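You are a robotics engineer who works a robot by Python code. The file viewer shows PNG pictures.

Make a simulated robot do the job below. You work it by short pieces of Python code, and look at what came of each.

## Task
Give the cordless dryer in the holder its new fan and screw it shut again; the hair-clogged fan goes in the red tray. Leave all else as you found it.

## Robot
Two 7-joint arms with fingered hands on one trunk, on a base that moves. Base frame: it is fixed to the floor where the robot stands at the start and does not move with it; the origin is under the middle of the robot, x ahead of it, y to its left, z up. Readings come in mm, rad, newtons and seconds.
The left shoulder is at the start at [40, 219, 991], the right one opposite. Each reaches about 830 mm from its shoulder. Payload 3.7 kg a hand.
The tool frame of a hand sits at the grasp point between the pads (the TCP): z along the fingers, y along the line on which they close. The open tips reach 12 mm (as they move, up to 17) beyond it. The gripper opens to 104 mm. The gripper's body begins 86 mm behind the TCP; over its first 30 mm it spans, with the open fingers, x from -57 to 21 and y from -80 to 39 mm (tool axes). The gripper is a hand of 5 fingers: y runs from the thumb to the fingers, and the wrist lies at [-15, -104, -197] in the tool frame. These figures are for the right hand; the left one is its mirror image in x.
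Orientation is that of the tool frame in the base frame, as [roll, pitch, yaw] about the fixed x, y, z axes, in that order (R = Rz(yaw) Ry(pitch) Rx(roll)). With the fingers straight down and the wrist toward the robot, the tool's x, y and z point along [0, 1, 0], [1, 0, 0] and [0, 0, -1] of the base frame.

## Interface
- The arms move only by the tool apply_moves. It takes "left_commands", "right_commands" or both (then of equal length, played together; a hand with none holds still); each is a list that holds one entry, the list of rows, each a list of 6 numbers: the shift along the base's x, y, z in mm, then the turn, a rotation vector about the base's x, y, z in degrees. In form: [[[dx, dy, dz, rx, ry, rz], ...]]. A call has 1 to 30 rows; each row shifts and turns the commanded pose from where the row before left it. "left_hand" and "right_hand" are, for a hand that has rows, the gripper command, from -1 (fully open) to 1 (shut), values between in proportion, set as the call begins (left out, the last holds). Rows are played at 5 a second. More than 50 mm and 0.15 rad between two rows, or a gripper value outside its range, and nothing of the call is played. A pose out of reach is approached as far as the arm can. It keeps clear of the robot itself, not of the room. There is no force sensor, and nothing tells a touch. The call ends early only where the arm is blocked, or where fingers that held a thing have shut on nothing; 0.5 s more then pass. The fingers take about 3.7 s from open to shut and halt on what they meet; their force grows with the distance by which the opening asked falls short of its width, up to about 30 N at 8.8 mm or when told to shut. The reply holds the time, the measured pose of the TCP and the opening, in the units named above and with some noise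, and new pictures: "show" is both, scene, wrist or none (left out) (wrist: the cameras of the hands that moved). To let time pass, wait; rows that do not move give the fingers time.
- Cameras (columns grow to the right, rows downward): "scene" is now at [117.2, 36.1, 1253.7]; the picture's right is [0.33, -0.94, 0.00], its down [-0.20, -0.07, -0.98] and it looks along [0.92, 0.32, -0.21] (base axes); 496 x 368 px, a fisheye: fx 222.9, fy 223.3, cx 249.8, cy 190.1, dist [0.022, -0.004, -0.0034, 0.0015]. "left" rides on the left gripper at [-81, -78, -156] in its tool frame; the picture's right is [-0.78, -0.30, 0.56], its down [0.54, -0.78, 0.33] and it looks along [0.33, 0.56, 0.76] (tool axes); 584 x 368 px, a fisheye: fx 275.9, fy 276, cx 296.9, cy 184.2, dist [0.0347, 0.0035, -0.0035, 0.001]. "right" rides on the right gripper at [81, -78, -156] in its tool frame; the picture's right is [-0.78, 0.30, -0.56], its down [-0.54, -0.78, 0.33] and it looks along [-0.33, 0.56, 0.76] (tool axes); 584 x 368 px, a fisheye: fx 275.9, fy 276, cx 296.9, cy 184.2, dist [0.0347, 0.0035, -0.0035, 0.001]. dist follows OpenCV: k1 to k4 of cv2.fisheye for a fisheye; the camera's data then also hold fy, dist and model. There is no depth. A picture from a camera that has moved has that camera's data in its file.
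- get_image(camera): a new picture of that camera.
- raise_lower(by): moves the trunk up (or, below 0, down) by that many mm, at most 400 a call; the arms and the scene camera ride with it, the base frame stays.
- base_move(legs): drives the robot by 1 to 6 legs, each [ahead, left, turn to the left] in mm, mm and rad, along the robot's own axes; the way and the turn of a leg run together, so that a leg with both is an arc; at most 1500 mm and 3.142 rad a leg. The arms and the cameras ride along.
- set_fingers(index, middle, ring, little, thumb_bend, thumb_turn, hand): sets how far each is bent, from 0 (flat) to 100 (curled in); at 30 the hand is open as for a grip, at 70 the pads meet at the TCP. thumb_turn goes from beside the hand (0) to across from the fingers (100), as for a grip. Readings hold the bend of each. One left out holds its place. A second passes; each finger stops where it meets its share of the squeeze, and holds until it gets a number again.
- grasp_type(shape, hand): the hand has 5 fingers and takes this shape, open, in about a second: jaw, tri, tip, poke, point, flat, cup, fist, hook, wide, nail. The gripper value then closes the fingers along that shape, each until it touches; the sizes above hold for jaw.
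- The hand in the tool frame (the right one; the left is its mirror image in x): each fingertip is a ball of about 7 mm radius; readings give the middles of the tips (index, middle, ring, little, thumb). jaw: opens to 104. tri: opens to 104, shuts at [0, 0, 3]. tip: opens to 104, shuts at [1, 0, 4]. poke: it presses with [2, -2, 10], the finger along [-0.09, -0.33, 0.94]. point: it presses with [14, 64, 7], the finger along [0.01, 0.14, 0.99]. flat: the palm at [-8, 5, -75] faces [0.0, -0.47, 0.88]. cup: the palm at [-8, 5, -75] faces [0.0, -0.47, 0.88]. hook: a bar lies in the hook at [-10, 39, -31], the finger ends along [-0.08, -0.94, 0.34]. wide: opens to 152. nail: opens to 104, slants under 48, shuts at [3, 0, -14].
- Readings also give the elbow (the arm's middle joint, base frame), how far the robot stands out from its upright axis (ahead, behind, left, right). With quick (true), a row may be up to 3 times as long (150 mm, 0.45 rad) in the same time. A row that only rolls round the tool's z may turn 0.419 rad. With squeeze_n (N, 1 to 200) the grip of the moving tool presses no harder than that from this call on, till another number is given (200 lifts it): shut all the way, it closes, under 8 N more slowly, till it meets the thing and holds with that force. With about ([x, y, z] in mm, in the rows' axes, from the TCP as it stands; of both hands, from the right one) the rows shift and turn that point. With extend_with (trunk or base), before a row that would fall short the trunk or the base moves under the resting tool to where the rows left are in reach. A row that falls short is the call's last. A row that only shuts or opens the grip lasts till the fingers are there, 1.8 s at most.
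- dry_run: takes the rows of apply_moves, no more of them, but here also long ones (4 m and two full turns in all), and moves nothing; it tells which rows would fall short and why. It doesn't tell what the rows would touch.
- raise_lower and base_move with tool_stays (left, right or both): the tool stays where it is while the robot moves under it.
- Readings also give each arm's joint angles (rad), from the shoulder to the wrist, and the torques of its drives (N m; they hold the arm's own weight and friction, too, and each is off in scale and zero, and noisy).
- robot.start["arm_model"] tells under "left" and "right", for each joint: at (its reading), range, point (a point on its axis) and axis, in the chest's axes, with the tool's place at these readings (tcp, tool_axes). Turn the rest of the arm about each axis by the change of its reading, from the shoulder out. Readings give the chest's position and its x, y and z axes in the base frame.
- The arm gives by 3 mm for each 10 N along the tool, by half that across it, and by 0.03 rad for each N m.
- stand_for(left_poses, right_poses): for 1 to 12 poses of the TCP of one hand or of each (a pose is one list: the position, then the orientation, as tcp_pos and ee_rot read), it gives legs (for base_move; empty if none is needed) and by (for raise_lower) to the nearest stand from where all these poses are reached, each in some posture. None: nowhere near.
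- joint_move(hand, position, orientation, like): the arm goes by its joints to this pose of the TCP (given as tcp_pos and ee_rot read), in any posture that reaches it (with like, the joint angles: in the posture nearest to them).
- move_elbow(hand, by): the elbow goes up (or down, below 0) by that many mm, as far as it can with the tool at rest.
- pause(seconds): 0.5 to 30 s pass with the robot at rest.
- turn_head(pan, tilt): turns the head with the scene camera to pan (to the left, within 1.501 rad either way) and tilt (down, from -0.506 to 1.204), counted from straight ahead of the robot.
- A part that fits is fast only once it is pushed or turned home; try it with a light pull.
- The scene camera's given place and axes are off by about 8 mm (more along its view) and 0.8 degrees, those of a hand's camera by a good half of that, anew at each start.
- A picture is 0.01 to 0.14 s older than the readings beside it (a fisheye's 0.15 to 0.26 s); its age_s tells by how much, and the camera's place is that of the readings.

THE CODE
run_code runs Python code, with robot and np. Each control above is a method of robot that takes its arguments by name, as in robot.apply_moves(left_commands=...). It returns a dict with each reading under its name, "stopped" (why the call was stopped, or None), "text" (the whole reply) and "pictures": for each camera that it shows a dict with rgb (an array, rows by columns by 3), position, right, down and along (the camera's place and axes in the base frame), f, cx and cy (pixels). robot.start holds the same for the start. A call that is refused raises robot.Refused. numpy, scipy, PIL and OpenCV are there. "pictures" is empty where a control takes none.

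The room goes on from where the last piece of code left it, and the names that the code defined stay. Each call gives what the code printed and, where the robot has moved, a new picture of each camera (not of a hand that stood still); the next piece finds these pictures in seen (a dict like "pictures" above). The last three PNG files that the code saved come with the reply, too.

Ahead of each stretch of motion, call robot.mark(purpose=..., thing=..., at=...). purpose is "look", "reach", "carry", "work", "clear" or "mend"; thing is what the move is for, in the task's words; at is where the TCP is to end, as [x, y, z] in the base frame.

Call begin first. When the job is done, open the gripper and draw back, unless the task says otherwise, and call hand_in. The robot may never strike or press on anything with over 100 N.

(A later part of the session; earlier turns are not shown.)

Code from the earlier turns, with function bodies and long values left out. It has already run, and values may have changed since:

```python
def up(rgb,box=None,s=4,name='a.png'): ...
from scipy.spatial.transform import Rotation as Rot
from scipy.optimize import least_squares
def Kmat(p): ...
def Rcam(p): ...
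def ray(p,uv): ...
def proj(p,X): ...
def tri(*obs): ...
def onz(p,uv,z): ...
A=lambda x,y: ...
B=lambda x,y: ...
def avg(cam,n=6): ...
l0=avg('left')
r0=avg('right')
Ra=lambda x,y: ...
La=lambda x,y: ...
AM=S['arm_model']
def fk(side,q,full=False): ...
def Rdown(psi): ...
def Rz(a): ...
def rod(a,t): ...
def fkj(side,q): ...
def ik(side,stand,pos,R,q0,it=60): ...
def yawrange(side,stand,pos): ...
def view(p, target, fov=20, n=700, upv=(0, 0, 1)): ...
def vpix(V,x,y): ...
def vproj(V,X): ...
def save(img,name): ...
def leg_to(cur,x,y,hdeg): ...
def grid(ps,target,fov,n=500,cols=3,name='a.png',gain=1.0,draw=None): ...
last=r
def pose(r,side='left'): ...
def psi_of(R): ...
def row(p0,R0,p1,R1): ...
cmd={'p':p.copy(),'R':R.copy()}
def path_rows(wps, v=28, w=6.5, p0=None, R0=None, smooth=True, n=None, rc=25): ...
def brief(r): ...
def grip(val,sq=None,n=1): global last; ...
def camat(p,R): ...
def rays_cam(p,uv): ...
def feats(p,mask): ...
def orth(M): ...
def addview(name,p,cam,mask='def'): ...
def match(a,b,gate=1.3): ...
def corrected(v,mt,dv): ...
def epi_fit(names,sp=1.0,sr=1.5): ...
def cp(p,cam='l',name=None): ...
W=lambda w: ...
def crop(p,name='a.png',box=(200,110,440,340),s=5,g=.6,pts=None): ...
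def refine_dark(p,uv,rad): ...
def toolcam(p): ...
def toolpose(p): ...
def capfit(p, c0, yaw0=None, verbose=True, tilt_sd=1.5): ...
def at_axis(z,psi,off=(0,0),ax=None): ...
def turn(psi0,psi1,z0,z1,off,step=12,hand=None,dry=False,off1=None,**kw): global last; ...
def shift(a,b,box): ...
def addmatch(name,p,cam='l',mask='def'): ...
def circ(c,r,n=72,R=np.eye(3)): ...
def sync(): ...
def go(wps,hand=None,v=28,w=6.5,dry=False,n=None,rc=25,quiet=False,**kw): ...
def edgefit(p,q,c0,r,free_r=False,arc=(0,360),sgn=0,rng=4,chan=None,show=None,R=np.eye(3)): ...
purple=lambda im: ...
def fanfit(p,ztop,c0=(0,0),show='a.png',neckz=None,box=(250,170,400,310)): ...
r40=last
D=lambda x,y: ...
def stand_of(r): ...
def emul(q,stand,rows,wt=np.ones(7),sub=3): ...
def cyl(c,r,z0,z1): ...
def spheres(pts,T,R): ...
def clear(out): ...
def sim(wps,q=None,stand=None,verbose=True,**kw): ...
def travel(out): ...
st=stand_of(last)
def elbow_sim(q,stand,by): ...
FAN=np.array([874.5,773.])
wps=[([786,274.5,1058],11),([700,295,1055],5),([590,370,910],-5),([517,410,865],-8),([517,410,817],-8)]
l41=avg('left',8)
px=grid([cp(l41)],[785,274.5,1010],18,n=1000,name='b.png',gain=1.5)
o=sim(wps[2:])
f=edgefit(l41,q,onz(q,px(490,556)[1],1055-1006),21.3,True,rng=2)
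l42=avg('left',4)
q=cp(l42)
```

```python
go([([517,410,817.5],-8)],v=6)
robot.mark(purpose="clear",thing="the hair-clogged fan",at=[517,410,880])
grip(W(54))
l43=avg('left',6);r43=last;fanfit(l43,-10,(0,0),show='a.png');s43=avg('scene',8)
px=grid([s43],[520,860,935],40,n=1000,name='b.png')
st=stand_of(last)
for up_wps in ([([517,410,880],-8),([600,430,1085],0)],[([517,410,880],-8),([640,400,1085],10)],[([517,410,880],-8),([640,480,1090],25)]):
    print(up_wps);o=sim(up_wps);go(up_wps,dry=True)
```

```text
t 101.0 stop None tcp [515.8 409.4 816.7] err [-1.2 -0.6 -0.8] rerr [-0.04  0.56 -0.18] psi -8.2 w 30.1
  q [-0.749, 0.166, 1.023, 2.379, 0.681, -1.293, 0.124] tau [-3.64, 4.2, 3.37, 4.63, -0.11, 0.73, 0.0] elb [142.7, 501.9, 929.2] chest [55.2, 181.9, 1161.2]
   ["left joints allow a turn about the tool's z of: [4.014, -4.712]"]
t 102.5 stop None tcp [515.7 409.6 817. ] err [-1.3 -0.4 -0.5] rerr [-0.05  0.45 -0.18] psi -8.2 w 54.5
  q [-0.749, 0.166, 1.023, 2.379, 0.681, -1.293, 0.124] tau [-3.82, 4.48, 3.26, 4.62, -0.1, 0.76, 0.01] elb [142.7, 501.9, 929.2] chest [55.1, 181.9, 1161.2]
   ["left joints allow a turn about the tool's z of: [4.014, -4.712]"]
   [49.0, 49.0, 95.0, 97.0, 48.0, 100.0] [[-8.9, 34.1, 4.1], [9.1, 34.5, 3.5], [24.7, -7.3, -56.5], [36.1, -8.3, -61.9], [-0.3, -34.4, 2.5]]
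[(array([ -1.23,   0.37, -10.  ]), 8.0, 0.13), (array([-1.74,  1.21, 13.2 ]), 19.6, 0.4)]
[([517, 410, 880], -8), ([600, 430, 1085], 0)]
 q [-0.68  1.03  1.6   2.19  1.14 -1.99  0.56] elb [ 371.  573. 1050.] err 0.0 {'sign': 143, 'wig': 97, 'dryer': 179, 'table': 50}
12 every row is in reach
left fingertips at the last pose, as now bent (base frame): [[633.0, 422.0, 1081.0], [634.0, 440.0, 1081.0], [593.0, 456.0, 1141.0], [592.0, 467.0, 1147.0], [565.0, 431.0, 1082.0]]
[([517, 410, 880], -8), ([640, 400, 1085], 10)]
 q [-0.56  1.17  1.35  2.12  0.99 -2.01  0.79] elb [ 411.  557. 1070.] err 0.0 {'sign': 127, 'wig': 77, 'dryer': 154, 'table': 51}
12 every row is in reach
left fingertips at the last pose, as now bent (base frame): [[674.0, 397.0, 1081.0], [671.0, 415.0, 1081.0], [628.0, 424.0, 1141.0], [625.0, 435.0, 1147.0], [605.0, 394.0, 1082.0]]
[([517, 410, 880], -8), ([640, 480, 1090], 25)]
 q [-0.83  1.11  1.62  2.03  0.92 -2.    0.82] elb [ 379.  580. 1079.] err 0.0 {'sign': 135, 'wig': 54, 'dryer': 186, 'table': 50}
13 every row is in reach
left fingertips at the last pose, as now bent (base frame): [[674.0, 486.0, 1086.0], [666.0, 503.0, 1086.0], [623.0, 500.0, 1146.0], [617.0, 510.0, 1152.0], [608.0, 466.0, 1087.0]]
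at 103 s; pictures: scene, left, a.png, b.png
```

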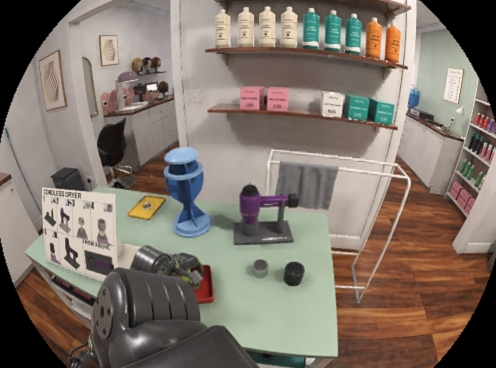

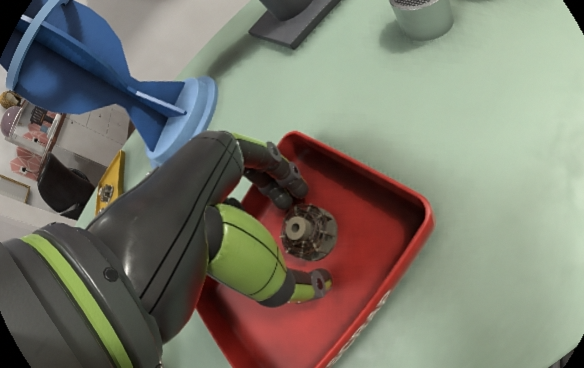

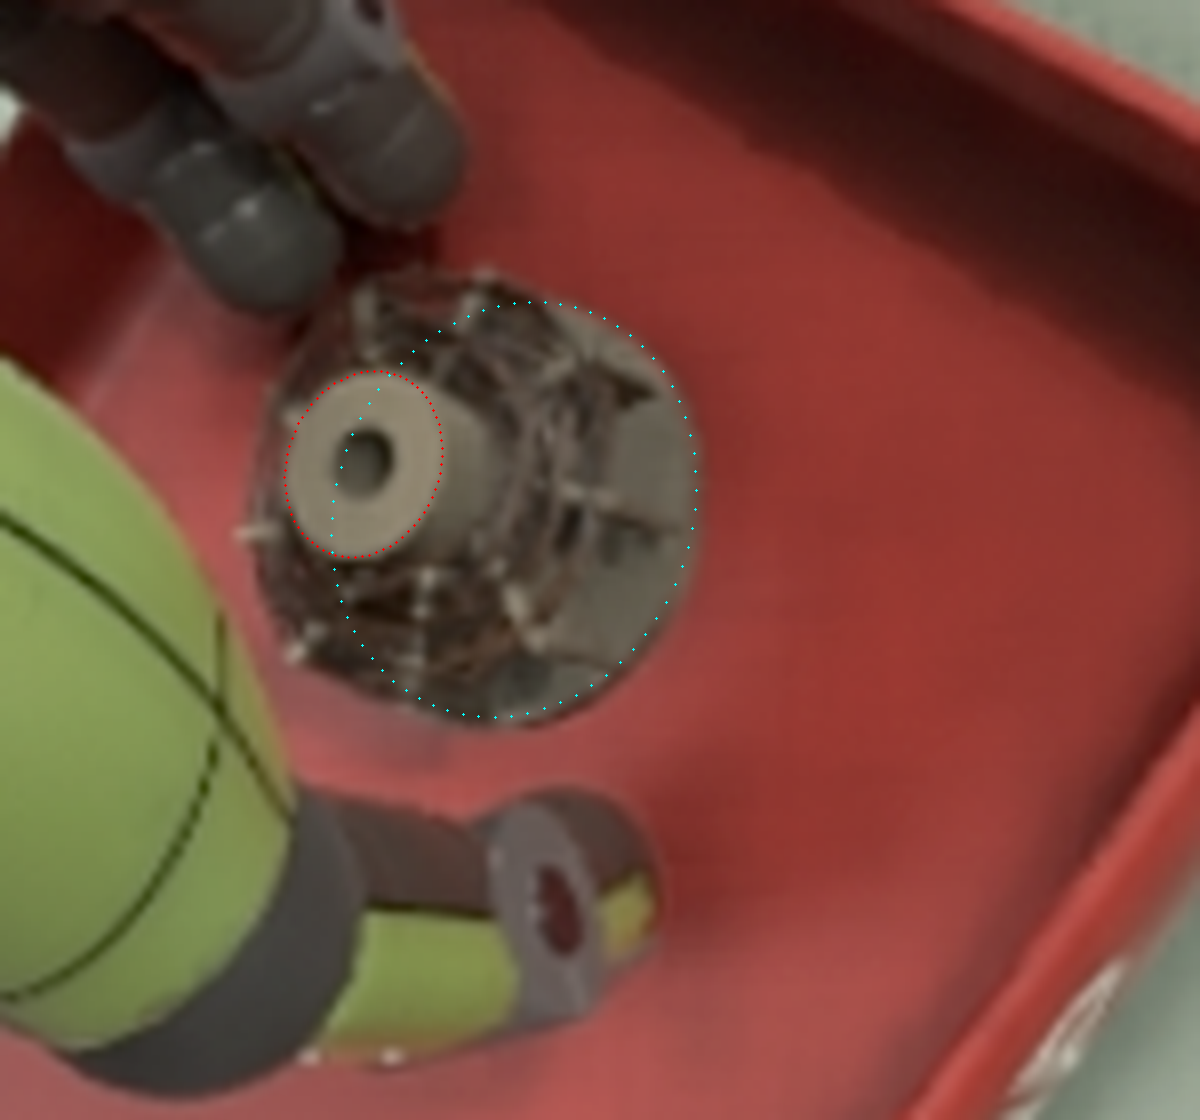

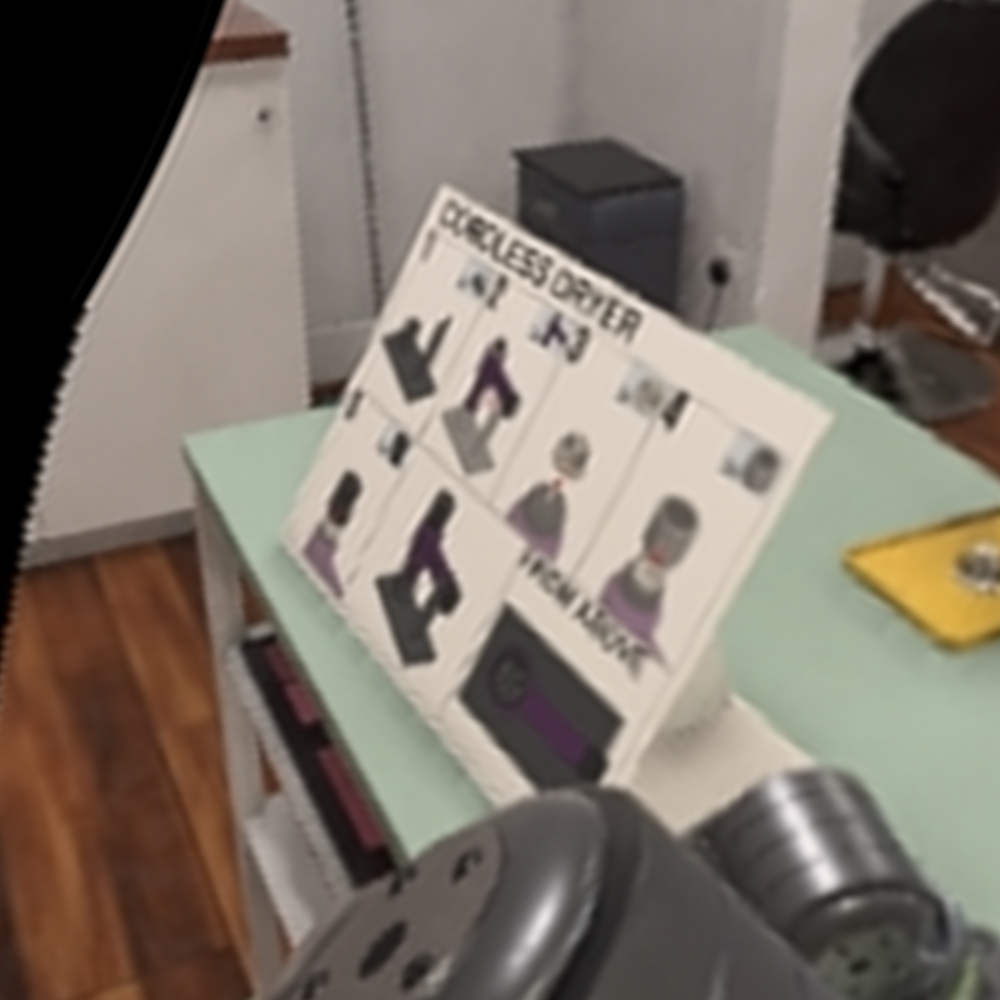

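```python
import time;t0=time.time()
def swivel_scan(stand,T,psi):
    Rb=Rz(stand[2]);sh=Rb@[40.3,217.7,.9]+[stand[0],stand[1],stand[3]];R=Rdown(psi);T=np.array(T,float);wr=T+R@[15,-104,-197]
    d=np.linalg.norm(wr-sh);L1,L2=317.8,293.7
    if d>600:return None
    u=(wr-sh)/d;a=(L1**2-L2**2+d*d)/(2*d);rr=np.sqrt(L1**2-a*a);upv=np.array([0,0,1.])-u*u[2];upv/=np.linalg.norm(upv);lf_=np.cross(upv,u);res=[]
    for sw in (-20,0,20,40,60,80):
        el=sh+a*u+rr*(np.cos(np.radians(sw))*upv+np.sin(np.radians(sw))*lf_)
        pts=np.array([sh,sh,sh,el,el,wr,T+R@[15,-71,-153]]);c=clear([(None,pts,T,R,0)])
        sing=np.degrees(np.arccos((el-sh)@(Rb@[0,1,0])/L1));ws=np.degrees(np.arccos((wr-el)@(R@[0,.6,.8])/L2))
        res.append((min(c['sign'],c['wig']),int(sing),int(ws)))
    return int(d),res
for h in(-45,-55,-70):
  for ys in(560,640,720,820,920):
    for psi in(-35,0,35):
        y=ys-(Rz(h)@[40.3,217.7,0])[1];x=342+.045*(y+14)-263-20
        s=swivel_scan((x,y,h,1232),[*FAN,816],psi)
        if s and s[1][2][0]>35:print(h,ys,psi,(int(x),int(y)),s)
print(time.time()-t0)
for uv in [(400,268),(300,304),(170,345)]: print(onz(cp(l0),uv,800))
print(onz(cp(r0),(0,103),800),onz(cp(l0),La(700,660),800),onz(cp(l0),La(210,866),800))
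```

```text
-45 640 35 (82, 514) (566, [(40, 42, 13), (40, 35, 18), (38, 28, 25), (25, 22, 33), (6, 20, 40), (-19, 22, 47)])
-45 720 0 (86, 594) (551, [(49, 45, 14), (51, 37, 5), (45, 29, 6), (31, 22, 14), (10, 18, 23), (-18, 20, 32)])
-45 720 35 (86, 594) (557, [(40, 52, 15), (40, 44, 21), (40, 36, 30), (37, 29, 38), (16, 25, 46), (-11, 26, 53)])
-45 820 -35 (90, 694) (569, [(53, 49, 32), (57, 42, 25), (53, 35, 20), (40, 29, 19), (20, 26, 23), (-6, 27, 30)])
-45 820 0 (90, 694) (544, [(50, 57, 7), (56, 48, 2), (55, 40, 11), (43, 32, 21), (23, 27, 29), (-6, 27, 37)])
-45 820 35 (90, 694) (560, [(40, 63, 23), (40, 55, 29), (40, 48, 36), (40, 41, 45), (25, 37, 52), (-2, 36, 59)])
-45 920 -35 (95, 794) (569, [(52, 60, 26), (58, 53, 19), (57, 46, 14), (47, 40, 15), (29, 36, 21), (2, 36, 28)])
-45 920 0 (95, 794) (555, [(42, 67, 6), (52, 59, 10), (53, 52, 18), (46, 45, 27), (30, 40, 35), (2, 39, 42)])
-45 920 35 (95, 794) (582, [(27, 72, 35), (36, 66, 39), (39, 60, 44), (33, 55, 51), (20, 52, 57), (0, 50, 62)])
-55 560 35 (80, 468) (569, [(40, 23, 10), (40, 16, 13), (36, 10, 20), (22, 7, 27), (2, 11, 35), (-21, 18, 41)])
-55 640 0 (84, 548) (552, [(54, 26, 19), (53, 18, 11), (44, 9, 5), (27, 4, 11), (5, 10, 20), (-19, 18, 29)])
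-55 640 35 (84, 548) (548, [(40, 33, 8), (40, 25, 15), (40, 16, 24), (38, 9, 33), (15, 10, 41), (-15, 17, 49)])
-55 720 -35 (87, 628) (567, [(60, 28, 39), (60, 21, 32), (53, 14, 26), (37, 10, 24), (14, 11, 27), (-10, 17, 33)])
-55 720 0 (87, 628) (533, [(62, 36, 14), (63, 27, 5), (57, 17, 5), (42, 9, 14), (19, 9, 24), (-14, 16, 33)])
-55 720 35 (87, 628) (538, [(40, 43, 11), (40, 34, 20), (40, 25, 30), (40, 17, 39), (27, 13, 48), (-4, 18, 56)])
-55 820 -35 (92, 728) (550, [(70, 40, 32), (74, 32, 23), (69, 23, 16), (55, 16, 14), (32, 14, 19), (-1, 18, 28)])
-55 820 0 (92, 728) (525, [(62, 48, 8), (68, 39, 4), (66, 29, 12), (56, 20, 22), (34, 15, 31), (0, 18, 39)])
-55 820 35 (92, 728) (542, [(40, 54, 19), (40, 46, 27), (40, 37, 36), (40, 29, 46), (39, 24, 54), (7, 25, 62)])
-55 920 -35 (96, 828) (550, [(67, 51, 25), (75, 43, 16), (75, 35, 9), (65, 28, 11), (44, 24, 18), (8, 24, 27)])
-55 920 0 (96, 828) (537, [(54, 59, 1), (64, 50, 9), (67, 41, 19), (61, 33, 28), (44, 28, 37), (11, 27, 45)])
-55 920 35 (96, 828) (564, [(40, 64, 30), (40, 56, 36), (40, 49, 43), (40, 43, 51), (39, 39, 59), (8, 38, 66)])
-70 560 0 (83, 523) (565, [(49, 2, 25), (46, 6, 18), (36, 13, 13), (19, 20, 14), (-1, 26, 20), (-24, 32, 28)])
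-70 560 35 (83, 523) (552, [(40, 9, 5), (40, 1, 10), (40, 7, 19), (32, 15, 27), (9, 22, 36), (-18, 29, 43)])
-70 640 -35 (86, 603) (577, [(56, 6, 45), (54, 4, 38), (45, 10, 34), (29, 16, 32), (8, 22, 34), (-15, 28, 39)])
-70 640 0 (86, 603) (535, [(66, 11, 20), (64, 4, 10), (55, 7, 1), (37, 15, 10), (11, 23, 20), (-17, 30, 29)])
-70 640 35 (86, 603) (530, [(40, 19, 4), (40, 10, 14), (40, 2, 24), (40, 8, 34), (23, 17, 43), (-11, 25, 51)])
-70 720 -35 (90, 683) (550, [(76, 13, 38), (76, 5, 30), (67, 2, 23), (50, 10, 20), (23, 18, 24), (-6, 26, 31)])
-70 720 0 (90, 683) (515, [(68, 22, 16), (68, 12, 7), (67, 4, 7), (52, 7, 16), (26, 16, 25), (-10, 25, 34)])
-70 720 35 (90, 683) (520, [(40, 29, 9), (40, 19, 19), (40, 10, 30), (40, 0, 40), (37, 10, 50), (0, 20, 58)])
-70 820 -35 (94, 783) (532, [(83, 26, 32), (88, 17, 22), (83, 8, 12), (69, 2, 10), (42, 11, 17), (4, 20, 27)])
-70 820 0 (94, 783) (508, [(68, 34, 10), (68, 24, 8), (68, 14, 15), (67, 3, 24), (44, 8, 33), (6, 18, 41)])
-70 820 35 (94, 783) (525, [(40, 41, 16), (40, 31, 26), (40, 21, 36), (40, 13, 47), (40, 10, 56), (13, 16, 64)])
-70 920 -35 (99, 883) (533, [(79, 38, 25), (89, 29, 15), (89, 19, 5), (80, 11, 7), (57, 9, 17), (13, 16, 27)])
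-70 920 0 (99, 883) (520, [(63, 46, 2), (68, 36, 10), (68, 26, 20), (68, 17, 30), (57, 12, 39), (17, 17, 47)])
-70 920 35 (99, 883) (548, [(40, 51, 27), (40, 42, 34), (40, 34, 43), (40, 27, 52), (40, 22, 61), (17, 23, 68)])
0.1278078556060791
[356.2 338.  800. ]
[376.9 556.2 800. ]
[ 396.2 1069.5  800. ]
[363.7 529.  800. ] [341.6 228.5 800. ] [361.9 473.2 800. ]
at 103 s; pictures: none, as the robot has not moved
```

```python
ST2=(80,750,-55,1231);ST1=(st[0],st[1],st[2],1231)
qlift=last['left_joint angles']
for seed in ([0,2.1,0,1.8,1.7,-1.1,.6],[0.3,2.4,-.5,1.8,1.9,-.8,.6]):
    qt,e,pts=ik('left',ST1,[700,330,1185],Rdown(-30),seed,13);print(qt.round(2),e,pts[3].round())
    out=[]
    for t in np.linspace(0,1,15):
        qq=np.array(qlift)*(1-t)+qt*t;T,Rt,pts,_=fkj('left',qq);Rb=Rz(ST1[2]);o_=np.array([ST1[0],ST1[1],ST1[3]]);out.append((qq,pts@Rb.T+o_,Rb@T+o_,Rb@Rt,0))
    print(clear(out),[a[2].round().tolist() for a in out[::2]])
    out=[]
    for t in np.linspace(0,1,15):
        s_=np.array(ST1)*(1-t)+np.array(ST2)*t;T,Rt,pts,_=fkj('left',qt);Rb=Rz(s_[2]);o_=s_[[0,1,3]];out.append((qt,pts@Rb.T+o_,Rb@T+o_,Rb@Rt,0))
    print(clear(out),out[-1][2].round())
    for ps in(-30,-45):
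        o=sim([([*FAN,1080],ps),([*FAN,816],ps)],qt,ST2)
        for a in o[::3]:print('     ',a[0].round(2),a[1][3].round(),a[2].round())
```

```text
[ 0.78  2.03 -0.62  1.77  1.81 -1.07  0.21] 6.342484882970155e-16 [ 385.  569. 1337.]
{'sign': 147, 'wig': 160, 'dryer': 102, 'table': 108} [[515.0, 410.0, 889.0], [573.0, 274.0, 919.0], [593.0, 176.0, 964.0], [600.0, 126.0, 1003.0], [617.0, 121.0, 1038.0], [648.0, 157.0, 1076.0], [682.0, 228.0, 1127.0], [700.0, 330.0, 1185.0]]
{'sign': 174, 'wig': 95, 'dryer': 186, 'table': 378} [ 741.  783. 1185.]
 q [ 0.36  1.24 -0.67  1.    1.4  -0.52  0.09] elb [ 556.  967. 1131.] err 0.0 {'sign': -8, 'wig': 127, 'dryer': 401, 'table': 36}
      [ 0.76  2.01 -0.63  1.75  1.79 -1.06  0.21] [ 478. 1070. 1333.] [ 751.  782. 1177.]
      [ 0.63  1.83 -0.58  1.55  1.65 -1.01  0.22] [ 518. 1043. 1300.] [ 815.  777. 1127.]
      [ 0.56  1.58 -0.45  1.31  1.44 -1.05  0.2 ] [ 552. 1009. 1238.] [ 871.  773. 1072.]
      [ 0.44  1.56 -0.57  1.29  1.46 -0.81  0.22] [ 554. 1006. 1226.] [874. 773. 992.]
      [ 0.37  1.45 -0.64  1.21  1.42 -0.65  0.22] [ 557.  994. 1191.] [874. 773. 910.]
      [ 0.36  1.27 -0.67  1.03  1.39 -0.53  0.12] [ 556.  972. 1140.] [874. 773. 828.]
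 q [ 0.42  1.2  -0.67  0.84  1.82 -0.6  -0.58] elb [ 558.  956. 1124.] err 0.0 {'sign': -11, 'wig': 148, 'dryer': 424, 'table': 36}
      [ 0.77  2.   -0.63  1.74  1.8  -1.06  0.18] [ 479. 1070. 1332.] [ 751.  782. 1177.]
      [ 0.69  1.8  -0.61  1.49  1.74 -1.03 -0.  ] [ 521. 1042. 1290.] [ 815.  777. 1127.]
      [ 0.68  1.54 -0.51  1.19  1.62 -1.09 -0.22] [ 556. 1002. 1228.] [ 871.  773. 1072.]
      [ 0.53  1.52 -0.62  1.16  1.73 -0.85 -0.27] [ 556. 1001. 1217.] [874. 773. 992.]
      [ 0.44  1.42 -0.67  1.08  1.78 -0.69 -0.36] [ 560.  988. 1184.] [874. 773. 910.]
      [ 0.41  1.24 -0.67  0.88  1.81 -0.61 -0.54] [ 559.  962. 1133.] [874. 773. 828.]
[ 0.56  2.19 -0.61  1.77  2.01 -0.87  0.12] 8.720082260389036e-16 [ 368.  551. 1389.]
{'sign': 144, 'wig': 160, 'dryer': 107, 'table': 108} [[515.0, 410.0, 889.0], [571.0, 274.0, 919.0], [585.0, 178.0, 960.0], [586.0, 130.0, 992.0], [600.0, 128.0, 1019.0], [633.0, 163.0, 1054.0], [673.0, 231.0, 1109.0], [700.0, 330.0, 1185.0]]
{'sign': 174, 'wig': 95, 'dryer': 186, 'table': 378} [ 741.  783. 1185.]
 q [-1.15  1.93  0.11  1.21  2.86 -0.02 -0.61] elb [ 588.  919. 1261.] err 71.4 {'sign': 74, 'wig': 100, 'dryer': 377, 'table': 68}
      [ 0.53  2.17 -0.61  1.75  1.99 -0.86  0.13] [ 460. 1055. 1386.] [ 751.  782. 1177.]
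      [ 0.32  2.01 -0.52  1.55  1.89 -0.79  0.17] [ 507. 1028. 1356.] [ 815.  777. 1127.]
      [-0.03  1.83 -0.2   1.31  1.77 -0.78  0.18] [ 546. 1000. 1309.] [ 871.  773. 1072.]
      [-0.3   1.72 -0.06  1.29  1.69 -0.63  0.22] [ 557.  995. 1271.] [874. 773. 992.]
      [-0.92  1.79  0.23  1.21  1.88 -0.35  0.17] [ 574.  962. 1261.] [874. 773. 910.]
      [-1.15  2.04  0.08  1.13  2.86 -0.14 -0.46] [ 593.  890. 1272.] [875. 746. 875.]
 q [-1.15  1.83  0.24  1.19  2.86 -0.18 -0.91] elb [ 581.  945. 1250.] err 48.4 {'sign': 73, 'wig': 139, 'dryer': 417, 'table': 81}
      [ 0.54  2.16 -0.61  1.74  2.   -0.87  0.1 ] [ 461. 1056. 1383.] [ 751.  782. 1177.]
      [ 0.41  1.93 -0.52  1.49  1.95 -0.87 -0.06] [ 513. 1034. 1334.] [ 815.  777. 1127.]
      [-0.11  1.67  0.08  1.19  1.82 -0.95 -0.24] [ 553. 1004. 1264.] [ 871.  773. 1072.]
      [-0.49  1.69  0.17  1.16  2.01 -0.69 -0.34] [ 560.  993. 1258.] [874. 773. 992.]
      [-1.09  1.77  0.42  1.08  2.45 -0.45 -0.63] [ 576.  961. 1249.] [874. 773. 910.]
      [-1.15  1.84  0.25  1.17  2.86 -0.21 -0.91] [ 582.  945. 1250.] [857. 771. 864.]
at 103 s; pictures: none, as the robot has not moved
```

```python
rg=np.array(AM['left']['range'])
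def ik_sw(stand,T,psi,sw,seed):
    Rb=Rz(stand[2]);o=np.array([stand[0],stand[1],stand[3]]);R=Rdown(psi);T=np.array(T,float)
    def f(q):
        T1,R1,pts,J=fkj('left',q);u=pts[5]-pts[1];u/=np.linalg.norm(u);upv=np.array([0,0,1.])-u*u[2];upv/=np.linalg.norm(upv);l=np.cross(upv,u);e=pts[3]-pts[1]
        return np.r_[(Rb@T1+o-T)/300,Rot.from_matrix(Rb@R1@R.T).as_rotvec(),.3*(np.arctan2(e@l,e@upv)-np.radians(sw))]
    s=least_squares(f,np.clip(seed,rg[:,0]+.01,rg[:,1]-.01),bounds=(rg[:,0],rg[:,1]));return s.x,s.cost
for ST2 in[(82,700,-45,1231),(85,780,-45,1231),(82,750,-55,1231)]:
  for ps in(10,22):
   for sw in(10,30):
    qf,c=ik_sw(ST2,[*FAN,816],ps,sw,[-.6,1.9,-.3,1.1,.5,-.4,1.5])
    print(ST2,ps,sw,qf.round(2),round(c,5))
    if c<1e-6:
        o=sim([([*FAN,1080],ps),([750,780,1180],ps)],qf,ST2);print('      travel',travel(o))
```

```text
(82, 700, -45, 1231) 10 10 [-1.15  2.31 -0.06  1.36  0.99 -0.31  2.16] 0.0215
(82, 700, -45, 1231) 10 30 [-1.15  2.21  0.07  1.36  1.01 -0.4   1.99] 0.02167
(82, 700, -45, 1231) 22 10 [-1.15  2.35 -0.05  1.36  1.21 -0.41  2.15] 0.02566
(82, 700, -45, 1231) 22 30 [-1.15  2.25  0.07  1.36  1.16 -0.51  2.06] 0.02608
(85, 780, -45, 1231) 10 10 [-1.15  2.47 -0.03  1.39  1.14 -0.35  2.15] 0.03627
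(85, 780, -45, 1231) 10 30 [-1.15  2.38  0.08  1.39  1.12 -0.44  2.05] 0.03757
(85, 780, -45, 1231) 22 10 [-1.15  2.5  -0.03  1.38  1.35 -0.45  2.16] 0.04225
(85, 780, -45, 1231) 22 30 [-1.15  2.41  0.08  1.39  1.28 -0.54  2.11] 0.04386
(82, 750, -55, 1231) 10 10 [-1.15  2.18 -0.1   1.34  0.99 -0.34  2.19] 0.00913
(82, 750, -55, 1231) 10 30 [-1.15  2.06  0.07  1.33  1.   -0.45  2.  ] 0.00868
(82, 750, -55, 1231) 22 10 [-1.15  2.22 -0.09  1.34  1.22 -0.45  2.17] 0.01239
(82, 750, -55, 1231) 22 30 [-1.15  2.1   0.07  1.34  1.15 -0.56  2.08] 0.01207
at 103 s; pictures: none, as the robot has not moved
```

```python
t0=time.time();found=[]
seeds=[[-.6,1.9,-.3,1.1,.5,-.4,1.5],[1.8,1.1,-2.3,1.1,.5,-.4,1.5],[0.2,1.7,-.7,1.2,.8,-.4,1.2]]
for h in(-45,-60,-72,-84):
  for ys in(620,720,820,920):
    y=ys-(Rz(h)@[40.3,217.7,0])[1];x=342+.045*(y+14)-263-30;s_=(round(x),round(y),h,1231)
    for ps in(-10,15):
      for sw in(15,35):
        sc_=swivel_scan(s_,[*FAN,816],ps)
        if sc_ is None or sc_[0]>575:continue
        got=[]
        for sd in seeds:
            qf,c=ik_sw(s_,[*FAN,816],ps,sw,sd)
            if c<1e-7 and not any(np.abs(qf-g).max()<.1 for g in got):
                got.append(qf);T,Rt,pts,_=fkj('left',qf);Rb=Rz(h);o_=np.array([s_[0],s_[1],1231]);cl=clear([(qf,pts@Rb.T+o_,Rb@T+o_,Rb@Rt,0)])
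                mg=np.minimum(qf-rg[:,0],rg[:,1]-qf).min();found.append((s_,ps,sw,qf))
                if cl['sign']>42:print(s_,ys,ps,sw,qf.round(2),'margin',mg.round(2),cl['sign'],cl['wig'])
print(time.time()-t0)
```

```text
(74, 546, -60, 1231) 620 15 15 [-1.07  1.71 -0.25  1.02  1.36 -0.12  1.54] margin 0.08 46 47
(79, 646, -60, 1231) 720 -10 15 [-1.15  1.81 -0.17  1.11  1.68  0.07  0.96] margin 0.0 58 86
(79, 646, -60, 1231) 720 -10 35 [-1.1   1.63  0.09  1.11  1.45 -0.12  0.89] margin 0.05 45 86
(76, 591, -72, 1231) 620 15 15 [ 0.84  1.71 -2.17  1.1   0.97 -0.14  1.93] margin 0.39 53 47
(81, 691, -72, 1231) 720 -10 15 [ 0.05  1.69 -1.38  1.18  2.22  0.09  0.41] margin 0.64 65 86
(81, 691, -72, 1231) 720 -10 35 [ 1.3   1.76 -2.32  1.18  1.07 -0.13  1.27] margin 0.24 52 86
(81, 691, -72, 1231) 720 15 15 [-0.52  1.73 -0.81  1.24  0.88 -0.3   2.19] margin 0.63 67 47
(81, 691, -72, 1231) 720 15 35 [ 0.98  1.69 -2.01  1.24  0.93 -0.46  1.83] margin 0.56 56 47
(85, 791, -72, 1231) 820 -10 15 [-0.93  1.81 -0.38  1.25  0.25 -0.16  2.55] margin 0.22 75 86
(85, 791, -72, 1231) 820 -10 35 [-0.21  1.64 -0.81  1.25  0.83 -0.28  1.68] margin 0.93 66 86
(85, 791, -72, 1231) 820 15 15 [-1.1   1.9  -0.21  1.26  1.08 -0.4   2.17] margin 0.05 73 47
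(85, 791, -72, 1231) 820 15 35 [-1.01  1.7  -0.01  1.26  1.   -0.59  1.95] margin 0.14 67 47
(83, 737, -84, 1231) 720 -10 15 [ 1.04  1.82 -2.38  1.2   2.3   0.1   0.32] margin 0.18 67 86
(83, 737, -84, 1231) 720 -10 35 [ 1.43  1.97 -2.46  1.2   0.99 -0.13  1.34] margin 0.1 54 86
(83, 737, -84, 1231) 720 15 15 [ 0.72  1.77 -2.07  1.26  0.85 -0.3   2.22] margin 0.5 69 47
(83, 737, -84, 1231) 720 15 35 [ 1.34  1.89 -2.38  1.26  0.91 -0.47  1.86] margin 0.19 58 47
(87, 837, -84, 1231) 820 -10 15 [ 0.1   1.72 -1.43  1.27  0.23 -0.17  2.57] margin 0.43 77 86
(87, 837, -84, 1231) 820 -10 35 [ 1.22  1.78 -2.25  1.27  0.79 -0.28  1.71] margin 0.32 68 86
(87, 837, -84, 1231) 820 15 15 [-0.5   1.74 -0.83  1.27  1.05 -0.41  2.2 ] margin 0.66 74 47
(87, 837, -84, 1231) 820 15 35 [ 0.95  1.7  -1.97  1.27  0.98 -0.59  1.97] margin 0.59 68 47
(92, 937, -84, 1231) 920 -10 15 [-0.98  1.81 -0.34  1.22  0.79 -0.23  2.19] margin 0.17 78 86
(92, 937, -84, 1231) 920 -10 35 [-0.39  1.64 -0.63  1.22  0.93 -0.39  1.75] margin 0.76 75 86
5.633437871932983
at 103 s; pictures: none, as the robot has not moved
```

```python
def basesim(q,A_,B_):
    out=[]
    for t in np.linspace(0,1,15):
        s_=np.array(A_)*(1-t)+np.array(B_)*t;T,Rt,pts,_=fkj('left',q);Rb=Rz(s_[2]);o_=s_[[0,1,3]];out.append((q,pts@Rb.T+o_,Rb@T+o_,Rb@Rt,0))
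    print(' base',clear(out),out[-1][2].round());return out
for tp,tps in(([770,300,1185],10),([770,360,1190],25)):
    w1=[([620,350,1040],0),(tp,tps)]
    print(tp);o=sim(w1,qlift,ST1);qt=o[-1][0]
    for a in o[::3]:print('     ',a[0].round(2),a[1][3].round(),a[2].round())
    for ST2 in[(80,690,-72,1231),(80,660,-66,1231),(82,740,-78,1231)]:
        basesim(qt,ST1,ST2)
        for ps in(12,):
            o=sim([([840,740,1180],ps),([*FAN,1080],ps),([*FAN,816],ps)],qt,ST2)
            for a in o[::4]:print('     ',a[0].round(2),a[1][3].round(),a[2].round())
```

```text
[770, 300, 1185]
 q [-0.12  1.79  0.39  1.6   1.24 -1.49  1.03] elb [ 474.  506. 1305.] err 0.0 {'sign': 143, 'wig': 107, 'dryer': 113, 'table': 118}
      [-0.73  0.2   1.03  2.39  0.68 -1.34  0.16] [155. 504. 996.] [522. 407. 898.]
      [-0.57  0.47  1.04  2.41  0.67 -1.62  0.39] [251. 520. 995.] [566. 381. 962.]
      [-0.39  0.77  0.97  2.33  0.72 -1.84  0.59] [ 350.  523. 1027.] [ 611.  355. 1027.]
      [-0.2   1.05  0.82  2.14  0.79 -1.89  0.75] [ 426.  519. 1088.] [ 666.  335. 1084.]
      [-0.02  1.38  0.55  1.87  0.94 -1.78  0.9 ] [ 470.  519. 1182.] [ 723.  316. 1140.]
      [-0.12  1.79  0.39  1.6   1.24 -1.49  1.03] [ 474.  506. 1305.] [ 770.  300. 1185.]
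 base {'sign': 167, 'wig': 95, 'dryer': 182, 'table': 376} [ 770.  469. 1185.]
 q [-0.28  0.68  1.    1.24  0.27 -1.1   0.55] elb [ 485.  837. 1002.] err 0.0 {'sign': -45, 'wig': 51, 'dryer': 254, 'table': 36}
      [-0.07  1.74  0.38  1.62  1.2  -1.54  1.02] [ 603.  793. 1292.] [ 773.  481. 1185.]
      [ 0.13  1.33  0.68  1.67  0.7  -1.98  0.73] [ 603.  792. 1171.] [ 801.  587. 1183.]
      [-0.29  1.26  1.23  1.63  0.58 -2.    0.62] [ 587.  830. 1155.] [ 828.  693. 1181.]
      [-0.34  1.11  1.33  1.55  0.44 -1.86  0.5 ] [ 567.  844. 1115.] [ 859.  758. 1125.]
      [-0.36  0.92  1.25  1.51  0.4  -1.61  0.5 ] [ 534.  853. 1065.] [ 874.  773. 1020.]
      [-0.34  0.76  1.11  1.42  0.34 -1.36  0.54] [ 501.  851. 1024.] [874. 773. 910.]
      [-0.28  0.68  1.    1.24  0.27 -1.1   0.55] [ 485.  837. 1002.] [874. 773. 816.]
 base {'sign': 169, 'wig': 95, 'dryer': 182, 'table': 376} [ 789.  513. 1185.]
 q [-0.09  0.65  0.97  1.21  0.19 -1.11  0.41] elb [479. 804. 990.] err 0.0 {'sign': -44, 'wig': 51, 'dryer': 288, 'table': 36}
      [-0.07  1.74  0.38  1.61  1.2  -1.54  1.01] [ 589.  817. 1293.] [ 792.  525. 1185.]
      [ 0.13  1.34  0.66  1.64  0.71 -1.94  0.72] [ 590.  817. 1174.] [ 816.  633. 1182.]
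      [ 0.04  1.22  1.    1.56  0.43 -1.99  0.5 ] [ 579.  822. 1140.] [ 841.  736. 1173.]
      [-0.04  1.03  1.09  1.48  0.32 -1.75  0.38] [ 553.  823. 1083.] [ 873.  771. 1078.]
      [-0.1   0.82  1.07  1.46  0.26 -1.52  0.39] [ 515.  820. 1029.] [874. 773. 967.]
      [-0.1   0.68  1.    1.3   0.21 -1.23  0.41] [485. 810. 997.] [874. 773. 856.]
 base {'sign': 164, 'wig': 95, 'dryer': 182, 'table': 375} [ 745.  448. 1185.]
 q [-0.46  0.71  0.97  1.27  0.34 -1.1   0.76] elb [ 499.  881. 1021.] err 0.0 {'sign': -43, 'wig': 51, 'dryer': 238, 'table': 36}
      [-0.07  1.74  0.38  1.62  1.2  -1.55  1.02] [ 613.  788. 1292.] [ 749.  460. 1185.]
      [ 0.13  1.32  0.68  1.7   0.7  -2.    0.76] [ 612.  787. 1169.] [ 783.  564. 1183.]
      [-0.51  1.27  1.37  1.67  0.65 -2.01  0.73] [ 598.  843. 1164.] [ 817.  668. 1181.]
      [-0.61  1.15  1.53  1.59  0.53 -1.92  0.64] [ 581.  871. 1140.] [ 851.  750. 1149.]
      [-0.61  0.96  1.39  1.54  0.51 -1.65  0.64] [ 550.  892. 1095.] [ 874.  773. 1047.]
      [-0.56  0.81  1.18  1.49  0.44 -1.4   0.71] [ 519.  897. 1055.] [874. 773. 938.]
      [-0.47  0.72  0.99  1.3   0.35 -1.13  0.76] [ 500.  884. 1024.] [874. 773. 828.]
[770, 360, 1190]
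 q [-0.1   1.67  0.5   1.57  1.06 -1.72  1.1 ] elb [ 475.  516. 1271.] err 0.0 {'sign': 144, 'wig': 84, 'dryer': 119, 'table': 118}
      [-0.73  0.2   1.03  2.39  0.68 -1.34  0.16] [154. 504. 996.] [522. 407. 898.]
      [-0.57  0.47  1.04  2.41  0.67 -1.62  0.39] [250. 520. 995.] [566. 381. 962.]
      [-0.39  0.76  0.97  2.34  0.72 -1.83  0.59] [ 349.  523. 1026.] [ 610.  356. 1026.]
      [-0.22  1.03  0.87  2.14  0.75 -1.93  0.76] [ 421.  521. 1084.] [ 665.  353. 1085.]
      [-0.08  1.33  0.68  1.86  0.83 -1.9   0.93] [ 464.  521. 1167.] [ 723.  357. 1143.]
      [-0.1   1.67  0.5   1.57  1.06 -1.72  1.1 ] [ 475.  516. 1271.] [ 770.  360. 1190.]
 base {'sign': 137, 'wig': 100, 'dryer': 205, 'table': 376} [ 798.  523. 1190.]
 q [-0.28  0.68  1.    1.24  0.28 -1.1   0.56] elb [ 485.  838. 1003.] err 0.0 {'sign': -44, 'wig': 51, 'dryer': 303, 'table': 36}
      [-0.05  1.62  0.52  1.59  1.   -1.77  1.06] [ 606.  799. 1256.] [ 800.  535. 1189.]
      [-0.15  1.33  0.99  1.63  0.64 -2.    0.75] [ 597.  813. 1172.] [ 821.  642. 1185.]
      [-0.33  1.21  1.34  1.58  0.48 -1.98  0.54] [ 580.  838. 1142.] [ 843.  740. 1169.]
      [-0.36  1.02  1.31  1.51  0.43 -1.72  0.49] [ 552.  851. 1091.] [ 873.  772. 1073.]
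      [-0.36  0.84  1.18  1.48  0.38 -1.49  0.53] [ 516.  855. 1043.] [874. 773. 964.]
      [-0.31  0.71  1.04  1.33  0.3  -1.21  0.55] [ 490.  845. 1011.] [874. 773. 855.]
 base {'sign': 139, 'wig': 100, 'dryer': 205, 'table': 376} [ 811.  569. 1190.]
 q [-0.11  0.67  0.95  1.21  0.21 -1.11  0.44] elb [480. 811. 993.] err 0.0 {'sign': -45, 'wig': 51, 'dryer': 331, 'table': 36}
      [-0.05  1.62  0.52  1.58  1.   -1.77  1.06] [ 592.  823. 1256.] [ 813.  581. 1189.]
      [ 0.02  1.3   0.87  1.59  0.58 -1.99  0.66] [ 584.  825. 1163.] [ 831.  689. 1183.]
      [-0.06  1.13  1.09  1.53  0.39 -1.87  0.44] [ 565.  829. 1112.] [ 858.  758. 1127.]
      [-0.12  0.93  1.09  1.48  0.33 -1.63  0.41] [ 533.  830. 1057.] [ 874.  773. 1021.]
      [-0.14  0.76  1.02  1.4   0.26 -1.37  0.43] [ 498.  824. 1014.] [874. 773. 911.]
      [-0.11  0.67  0.95  1.21  0.21 -1.11  0.44] [480. 811. 993.] [874. 773. 816.]
 base {'sign': 136, 'wig': 100, 'dryer': 205, 'table': 375} [ 778.  499. 1190.]
 q [-0.46  0.71  0.97  1.27  0.34 -1.09  0.76] elb [ 500.  881. 1022.] err 0.0 {'sign': -42, 'wig': 51, 'dryer': 281, 'table': 36}
      [-0.05  1.62  0.52  1.59  1.   -1.77  1.07] [ 617.  793. 1256.] [ 781.  510. 1190.]
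      [-0.35  1.35  1.12  1.65  0.69 -1.99  0.84] [ 608.  820. 1182.] [ 808.  616. 1185.]
      [-0.61  1.23  1.53  1.61  0.57 -2.    0.68] [ 592.  858. 1160.] [ 835.  721. 1180.]
      [-0.62  1.05  1.48  1.55  0.52 -1.77  0.63] [ 566.  884. 1117.] [ 868.  767. 1099.]
      [-0.6   0.88  1.28  1.53  0.49 -1.53  0.69] [ 534.  898. 1074.] [874. 773. 992.]
      [-0.53  0.76  1.08  1.41  0.4  -1.27  0.74] [ 508.  894. 1039.] [874. 773. 883.]
at 103 s; pictures: none, as the robot has not moved
```

```python
w1=[([620,350,1040],0),([770,300,1185],10)];qt=sim(w1,qlift,ST1)[-1][0]
for by in(70,110):
    qe=elbow_sim(qt,ST1,by);print('by',by,qe.round(2),(fkj('left',qe)[2][3][2]+1231).round())
    for ST2 in[(80,690,-72,1231),(80,660,-66,1231),(82,740,-78,1231)]:
        print(ST2);basesim(qe,ST1,ST2)
        for ps in(12,):
            o=sim([([820,660,1180],ps),([*FAN,1060],ps),([*FAN,816],ps)],qe,ST2)
            for a in o[::4]:print('     ',a[0].round(2),a[1][3].round(),a[2].round())
```

```text
q [-0.12  1.79  0.39  1.6   1.24 -1.49  1.03] elb [ 474.  506. 1305.] err 0.0 {'sign': 143, 'wig': 107, 'dryer': 113, 'table': 118}
by 70 [ 0.02  2.04 -0.02  1.6   1.48 -1.22  1.09] 1377.0
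(80, 690, -72, 1231)
 base {'sign': 220, 'wig': 95, 'dryer': 182, 'table': 376} [ 770.  469. 1185.]
 q [ 0.79  1.69 -1.87  1.24  0.91 -0.39  1.85] elb [ 596.  833. 1241.] err 0.0 {'sign': 57, 'wig': 50, 'dryer': 254, 'table': 36}
      [ 0.07  2.03 -0.06  1.62  1.47 -1.24  1.1 ] [ 573.  797. 1374.] [ 773.  481. 1185.]
      [ 0.46  2.09 -0.48  1.67  1.43 -1.3   1.21] [ 550.  854. 1373.] [ 800.  585. 1182.]
      [ 0.65  2.18 -0.81  1.64  1.43 -1.22  1.24] [ 527.  889. 1376.] [ 829.  679. 1159.]
      [ 0.77  2.17 -1.18  1.56  1.39 -0.95  1.16] [ 525.  906. 1354.] [ 863.  749. 1085.]
      [ 0.81  2.06 -1.45  1.5   1.27 -0.71  1.29] [ 546.  897. 1325.] [874. 773. 989.]
      [ 0.81  1.86 -1.71  1.38  1.05 -0.52  1.6 ] [ 578.  865. 1279.] [874. 773. 882.]
(80, 660, -66, 1231)
 base {'sign': 225, 'wig': 95, 'dryer': 182, 'table': 376} [ 789.  513. 1185.]
 q [ 0.61  1.63 -1.6   1.21  0.95 -0.42  1.71] elb [ 586.  840. 1230.] err 0.0 {'sign': 50, 'wig': 51, 'dryer': 288, 'table': 36}
      [ 0.07  2.03 -0.06  1.61  1.47 -1.24  1.1 ] [ 559.  818. 1374.] [ 792.  525. 1185.]
      [ 0.44  2.08 -0.47  1.64  1.43 -1.3   1.21] [ 534.  868. 1372.] [ 814.  631. 1181.]
      [ 0.63  2.11 -0.86  1.6   1.4  -1.1   1.18] [ 520.  896. 1361.] [ 845.  712. 1125.]
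      [ 0.7   2.06 -1.19  1.49  1.38 -0.83  1.13] [ 527.  902. 1338.] [ 874.  772. 1045.]
      [ 0.67  1.9  -1.4   1.43  1.18 -0.62  1.38] [ 556.  881. 1299.] [874. 773. 937.]
      [ 0.62  1.66 -1.59  1.24  0.97 -0.44  1.68] [ 584.  845. 1239.] [874. 773. 828.]
(82, 740, -78, 1231)
 base {'sign': 217, 'wig': 95, 'dryer': 182, 'table': 375} [ 745.  448. 1185.]
 q [ 0.89  1.73 -2.    1.27  0.9  -0.42  1.94] elb [ 606.  841. 1246.] err 0.0 {'sign': 63, 'wig': 50, 'dryer': 237, 'table': 36}
      [ 0.07  2.03 -0.06  1.62  1.47 -1.24  1.1 ] [ 583.  795. 1374.] [ 749.  460. 1185.]
      [ 0.46  2.09 -0.48  1.68  1.43 -1.31  1.23] [ 566.  854. 1375.] [ 785.  561. 1182.]
      [ 0.62  2.2  -0.77  1.64  1.45 -1.29  1.32] [ 542.  890. 1384.] [ 821.  660. 1174.]
      [ 0.78  2.22 -1.15  1.61  1.39 -1.04  1.26] [ 536.  916. 1364.] [ 855.  732. 1104.]
      [ 0.85  2.15 -1.45  1.54  1.3  -0.79  1.31] [ 550.  917. 1337.] [ 874.  773. 1016.]
      [ 0.88  1.96 -1.73  1.45  1.08 -0.6   1.6 ] [ 581.  887. 1296.] [874. 773. 909.]
      [ 0.89  1.73 -2.    1.27  0.9  -0.42  1.94] [ 606.  841. 1246.] [875. 773. 816.]
by 110 [-0.01  2.2  -0.16  1.6   1.64 -1.05  1.09] 1417.0
(80, 690, -72, 1231)
 base {'sign': 245, 'wig': 95, 'dryer': 182, 'table': 376} [ 770.  469. 1185.]
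 q [ 0.59  1.68 -1.7   1.24  0.91 -0.37  1.89] elb [ 598.  827. 1244.] err 0.0 {'sign': 59, 'wig': 50, 'dryer': 254, 'table': 36}
      [ 0.03  2.2  -0.2   1.62  1.63 -1.05  1.11] [ 549.  785. 1417.] [ 773.  481. 1185.]
      [ 0.3   2.25 -0.53  1.67  1.6  -1.1   1.22] [ 527.  836. 1420.] [ 800.  585. 1182.]
      [ 0.46  2.29 -0.83  1.64  1.57 -1.05  1.26] [ 513.  867. 1415.] [ 829.  679. 1159.]
      [ 0.58  2.22 -1.15  1.56  1.51 -0.82  1.19] [ 523.  886. 1385.] [ 863.  749. 1085.]
      [ 0.59  2.07 -1.38  1.5   1.35 -0.6   1.34] [ 550.  877. 1347.] [874. 773. 989.]
      [ 0.59  1.85 -1.58  1.38  1.06 -0.46  1.67] [ 583.  851. 1289.] [874. 773. 882.]
(80, 660, -66, 1231)
 base {'sign': 238, 'wig': 95, 'dryer': 182, 'table': 376} [ 789.  513. 1185.]
 q [ 0.42  1.63 -1.43  1.21  0.95 -0.41  1.73] elb [ 587.  838. 1232.] err 0.0 {'sign': 51, 'wig': 51, 'dryer': 288, 'table': 36}
      [ 0.03  2.2  -0.2   1.61  1.63 -1.05  1.11] [ 537.  803. 1417.] [ 792.  525. 1185.]
      [ 0.28  2.24 -0.52  1.64  1.6  -1.1   1.22] [ 513.  848. 1419.] [ 814.  631. 1181.]
      [ 0.43  2.2  -0.85  1.6   1.53 -0.95  1.2 ] [ 513.  875. 1397.] [ 845.  712. 1125.]
      [ 0.5   2.1  -1.13  1.49  1.48 -0.71  1.15] [ 529.  883. 1363.] [ 874.  772. 1045.]
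      [ 0.46  1.91 -1.29  1.43  1.22 -0.54  1.44] [ 560.  867. 1314.] [874. 773. 937.]
      [ 0.43  1.66 -1.42  1.24  0.97 -0.43  1.71] [ 585.  842. 1241.] [874. 773. 828.]
(82, 740, -78, 1231)
 base {'sign': 242, 'wig': 95, 'dryer': 182, 'table': 375} [ 745.  448. 1185.]
 q [ 0.67  1.72 -1.83  1.27  0.89 -0.39  2.  ] elb [ 609.  832. 1250.] err 0.0 {'sign': 65, 'wig': 50, 'dryer': 237, 'table': 36}
      [ 0.03  2.2  -0.2   1.62  1.63 -1.06  1.11] [ 558.  786. 1417.] [ 749.  460. 1185.]
      [ 0.3   2.26 -0.53  1.68  1.6  -1.11  1.25] [ 541.  838. 1422.] [ 785.  561. 1182.]
      [ 0.43  2.32 -0.8   1.64  1.6  -1.11  1.33] [ 524.  868. 1425.] [ 821.  660. 1174.]
      [ 0.58  2.28 -1.13  1.61  1.51 -0.89  1.28] [ 530.  894. 1398.] [ 855.  732. 1104.]
      [ 0.64  2.16 -1.41  1.54  1.39 -0.67  1.35] [ 552.  894. 1364.] [ 874.  773. 1016.]
      [ 0.65  1.95 -1.62  1.45  1.11 -0.52  1.68] [ 586.  868. 1311.] [874. 773. 909.]
      [ 0.67  1.72 -1.83  1.27  0.89 -0.39  2.  ] [ 609.  832. 1250.] [875. 773. 816.]
at 103 s; pictures: none, as the robot has not moved
```

```python
robot.mark(purpose="reach",thing="the new fan in the yellow tray",at=[874,773,816])
last=robot.raise_lower(by=70);cmd['p']=cmd['p']+[0,0,70];brief(last)
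go(w1,v=32)
dz=1417-last['left_elbow'][2];print(dz)
print(elbow_sim(last['left_joint angles'],ST1,dz).round(2))
l44=avg('left',4)
```

```text
t 103.9 stop None tcp [516.7 410.3 887.1] err [-0.3  0.3 -0.4] rerr [-0.04  0.56 -0.07] psi -8.1 w 55.0
  q [-0.761, 0.173, 1.021, 2.381, 0.684, -1.285, 0.134] tau [-4.56, 4.7, 3.35, 4.98, 0.01, 0.57, 0.07] elb [143.7, 502.1, 999.1] chest [56.4, 180.3, 1231.0]
t 107.8 stop None tcp [ 769.9  299.7 1185.3] err [-0.1 -0.3  0.3] rerr [-0.07  0.72  0.04] psi 10.0 w 54.6
  q [-0.332, 1.723, 0.689, 1.607, 1.18, -1.59, 0.995] tau [7.84, 12.33, 6.08, -0.56, -0.7, 0.31, -0.04] elb [481.8, 501.3, 1284.8] chest [58.8, 180.2, 1230.3]
   ["left joints allow a turn about the tool's z of: [2.094, -1.745]"]
132.20000000000005
[ 0.    2.2  -0.16  1.61  1.65 -1.07  1.08]
at 108 s; pictures: scene, right, left
```

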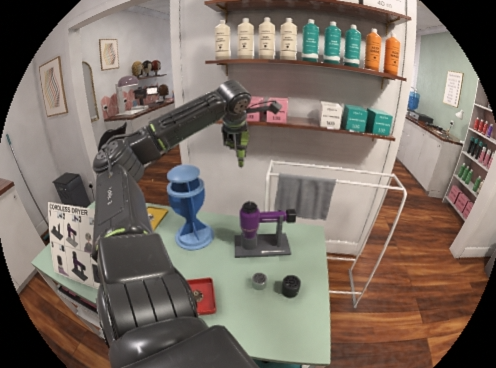

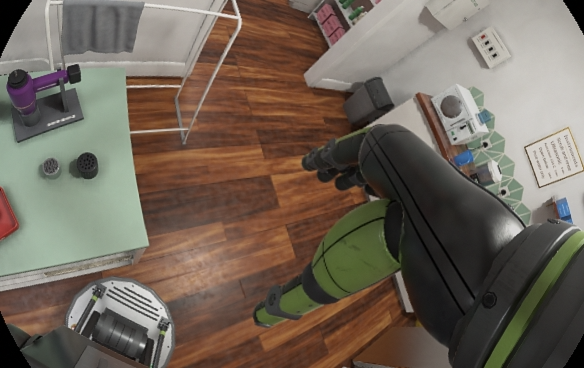

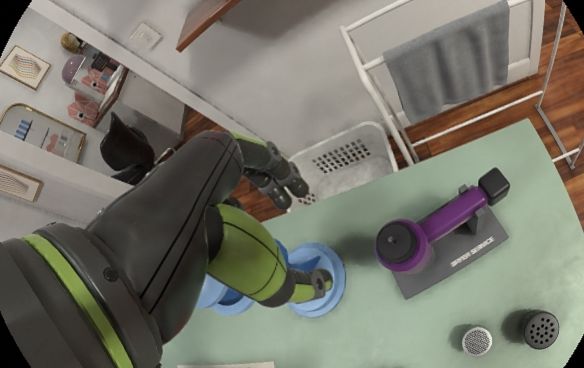

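```python
last=robot.move_elbow(hand='left',by=float(dz));brief(last)
ST2=(78,710,-74,1231)
basesim(last['left_joint angles'],stand_of(last),ST2)
def base_to(x,y,h):
    global last
    a=stand_of(last);lg=leg_to(last['robot x, y, heading'],x,y,h);print(lg)
    last=robot.base_move(legs=[lg]);b=stand_of(last);Rr=Rz(b[2]-a[2])
    cmd['p']=Rr@(cmd['p']-[a[0],a[1],0])+[b[0],b[1],0];cmd['R']=Rr@cmd['R'];brief(last);print(last['robot x, y, heading'],b)
STAND1=last['robot x, y, heading']
base_to(78,710,-74)
l45=avg('left',4);s45=avg('scene',4)
```

```text
t 109.5 stop None tcp [ 768.   299.3 1185.2] err [-2.  -0.7  0.2] rerr [0.04 0.74 0.04] psi 10.0 w 54.6
  q [0.007, 2.192, -0.15, 1.609, 1.634, -1.077, 1.082] tau [7.38, 11.56, 5.38, -4.64, -0.56, 0.22, -0.02] elb [437.1, 479.4, 1411.7] chest [59.3, 179.6, 1231.1]
 base {'sign': 244, 'wig': 97, 'dryer': 184, 'table': 376} [ 757.  468. 1188.]
[-451.7300672261036, 293.23498974253397, -0.5085436464758039]
t 113.2 stop None tcp [ 759.6  486.2 1184.9] err [ 1.5 -0.9 -0.1] rerr [ 0.37  0.7  -0.03] psi -19.6 w 54.6
  q [0.01, 2.189, -0.15, 1.609, 1.632, -1.08, 1.082] tau [6.64, 12.65, 5.4, -4.43, -0.52, 0.31, 0.06] elb [558.3, 809.3, 1413.1] chest [80.7, 733.6, 1230.2]
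[77.7, 732.8, -1.299] (80.7, 733.6, np.float64(-74.49613128451381), 1230.2)
at 113 s; pictures: scene, right, left
```

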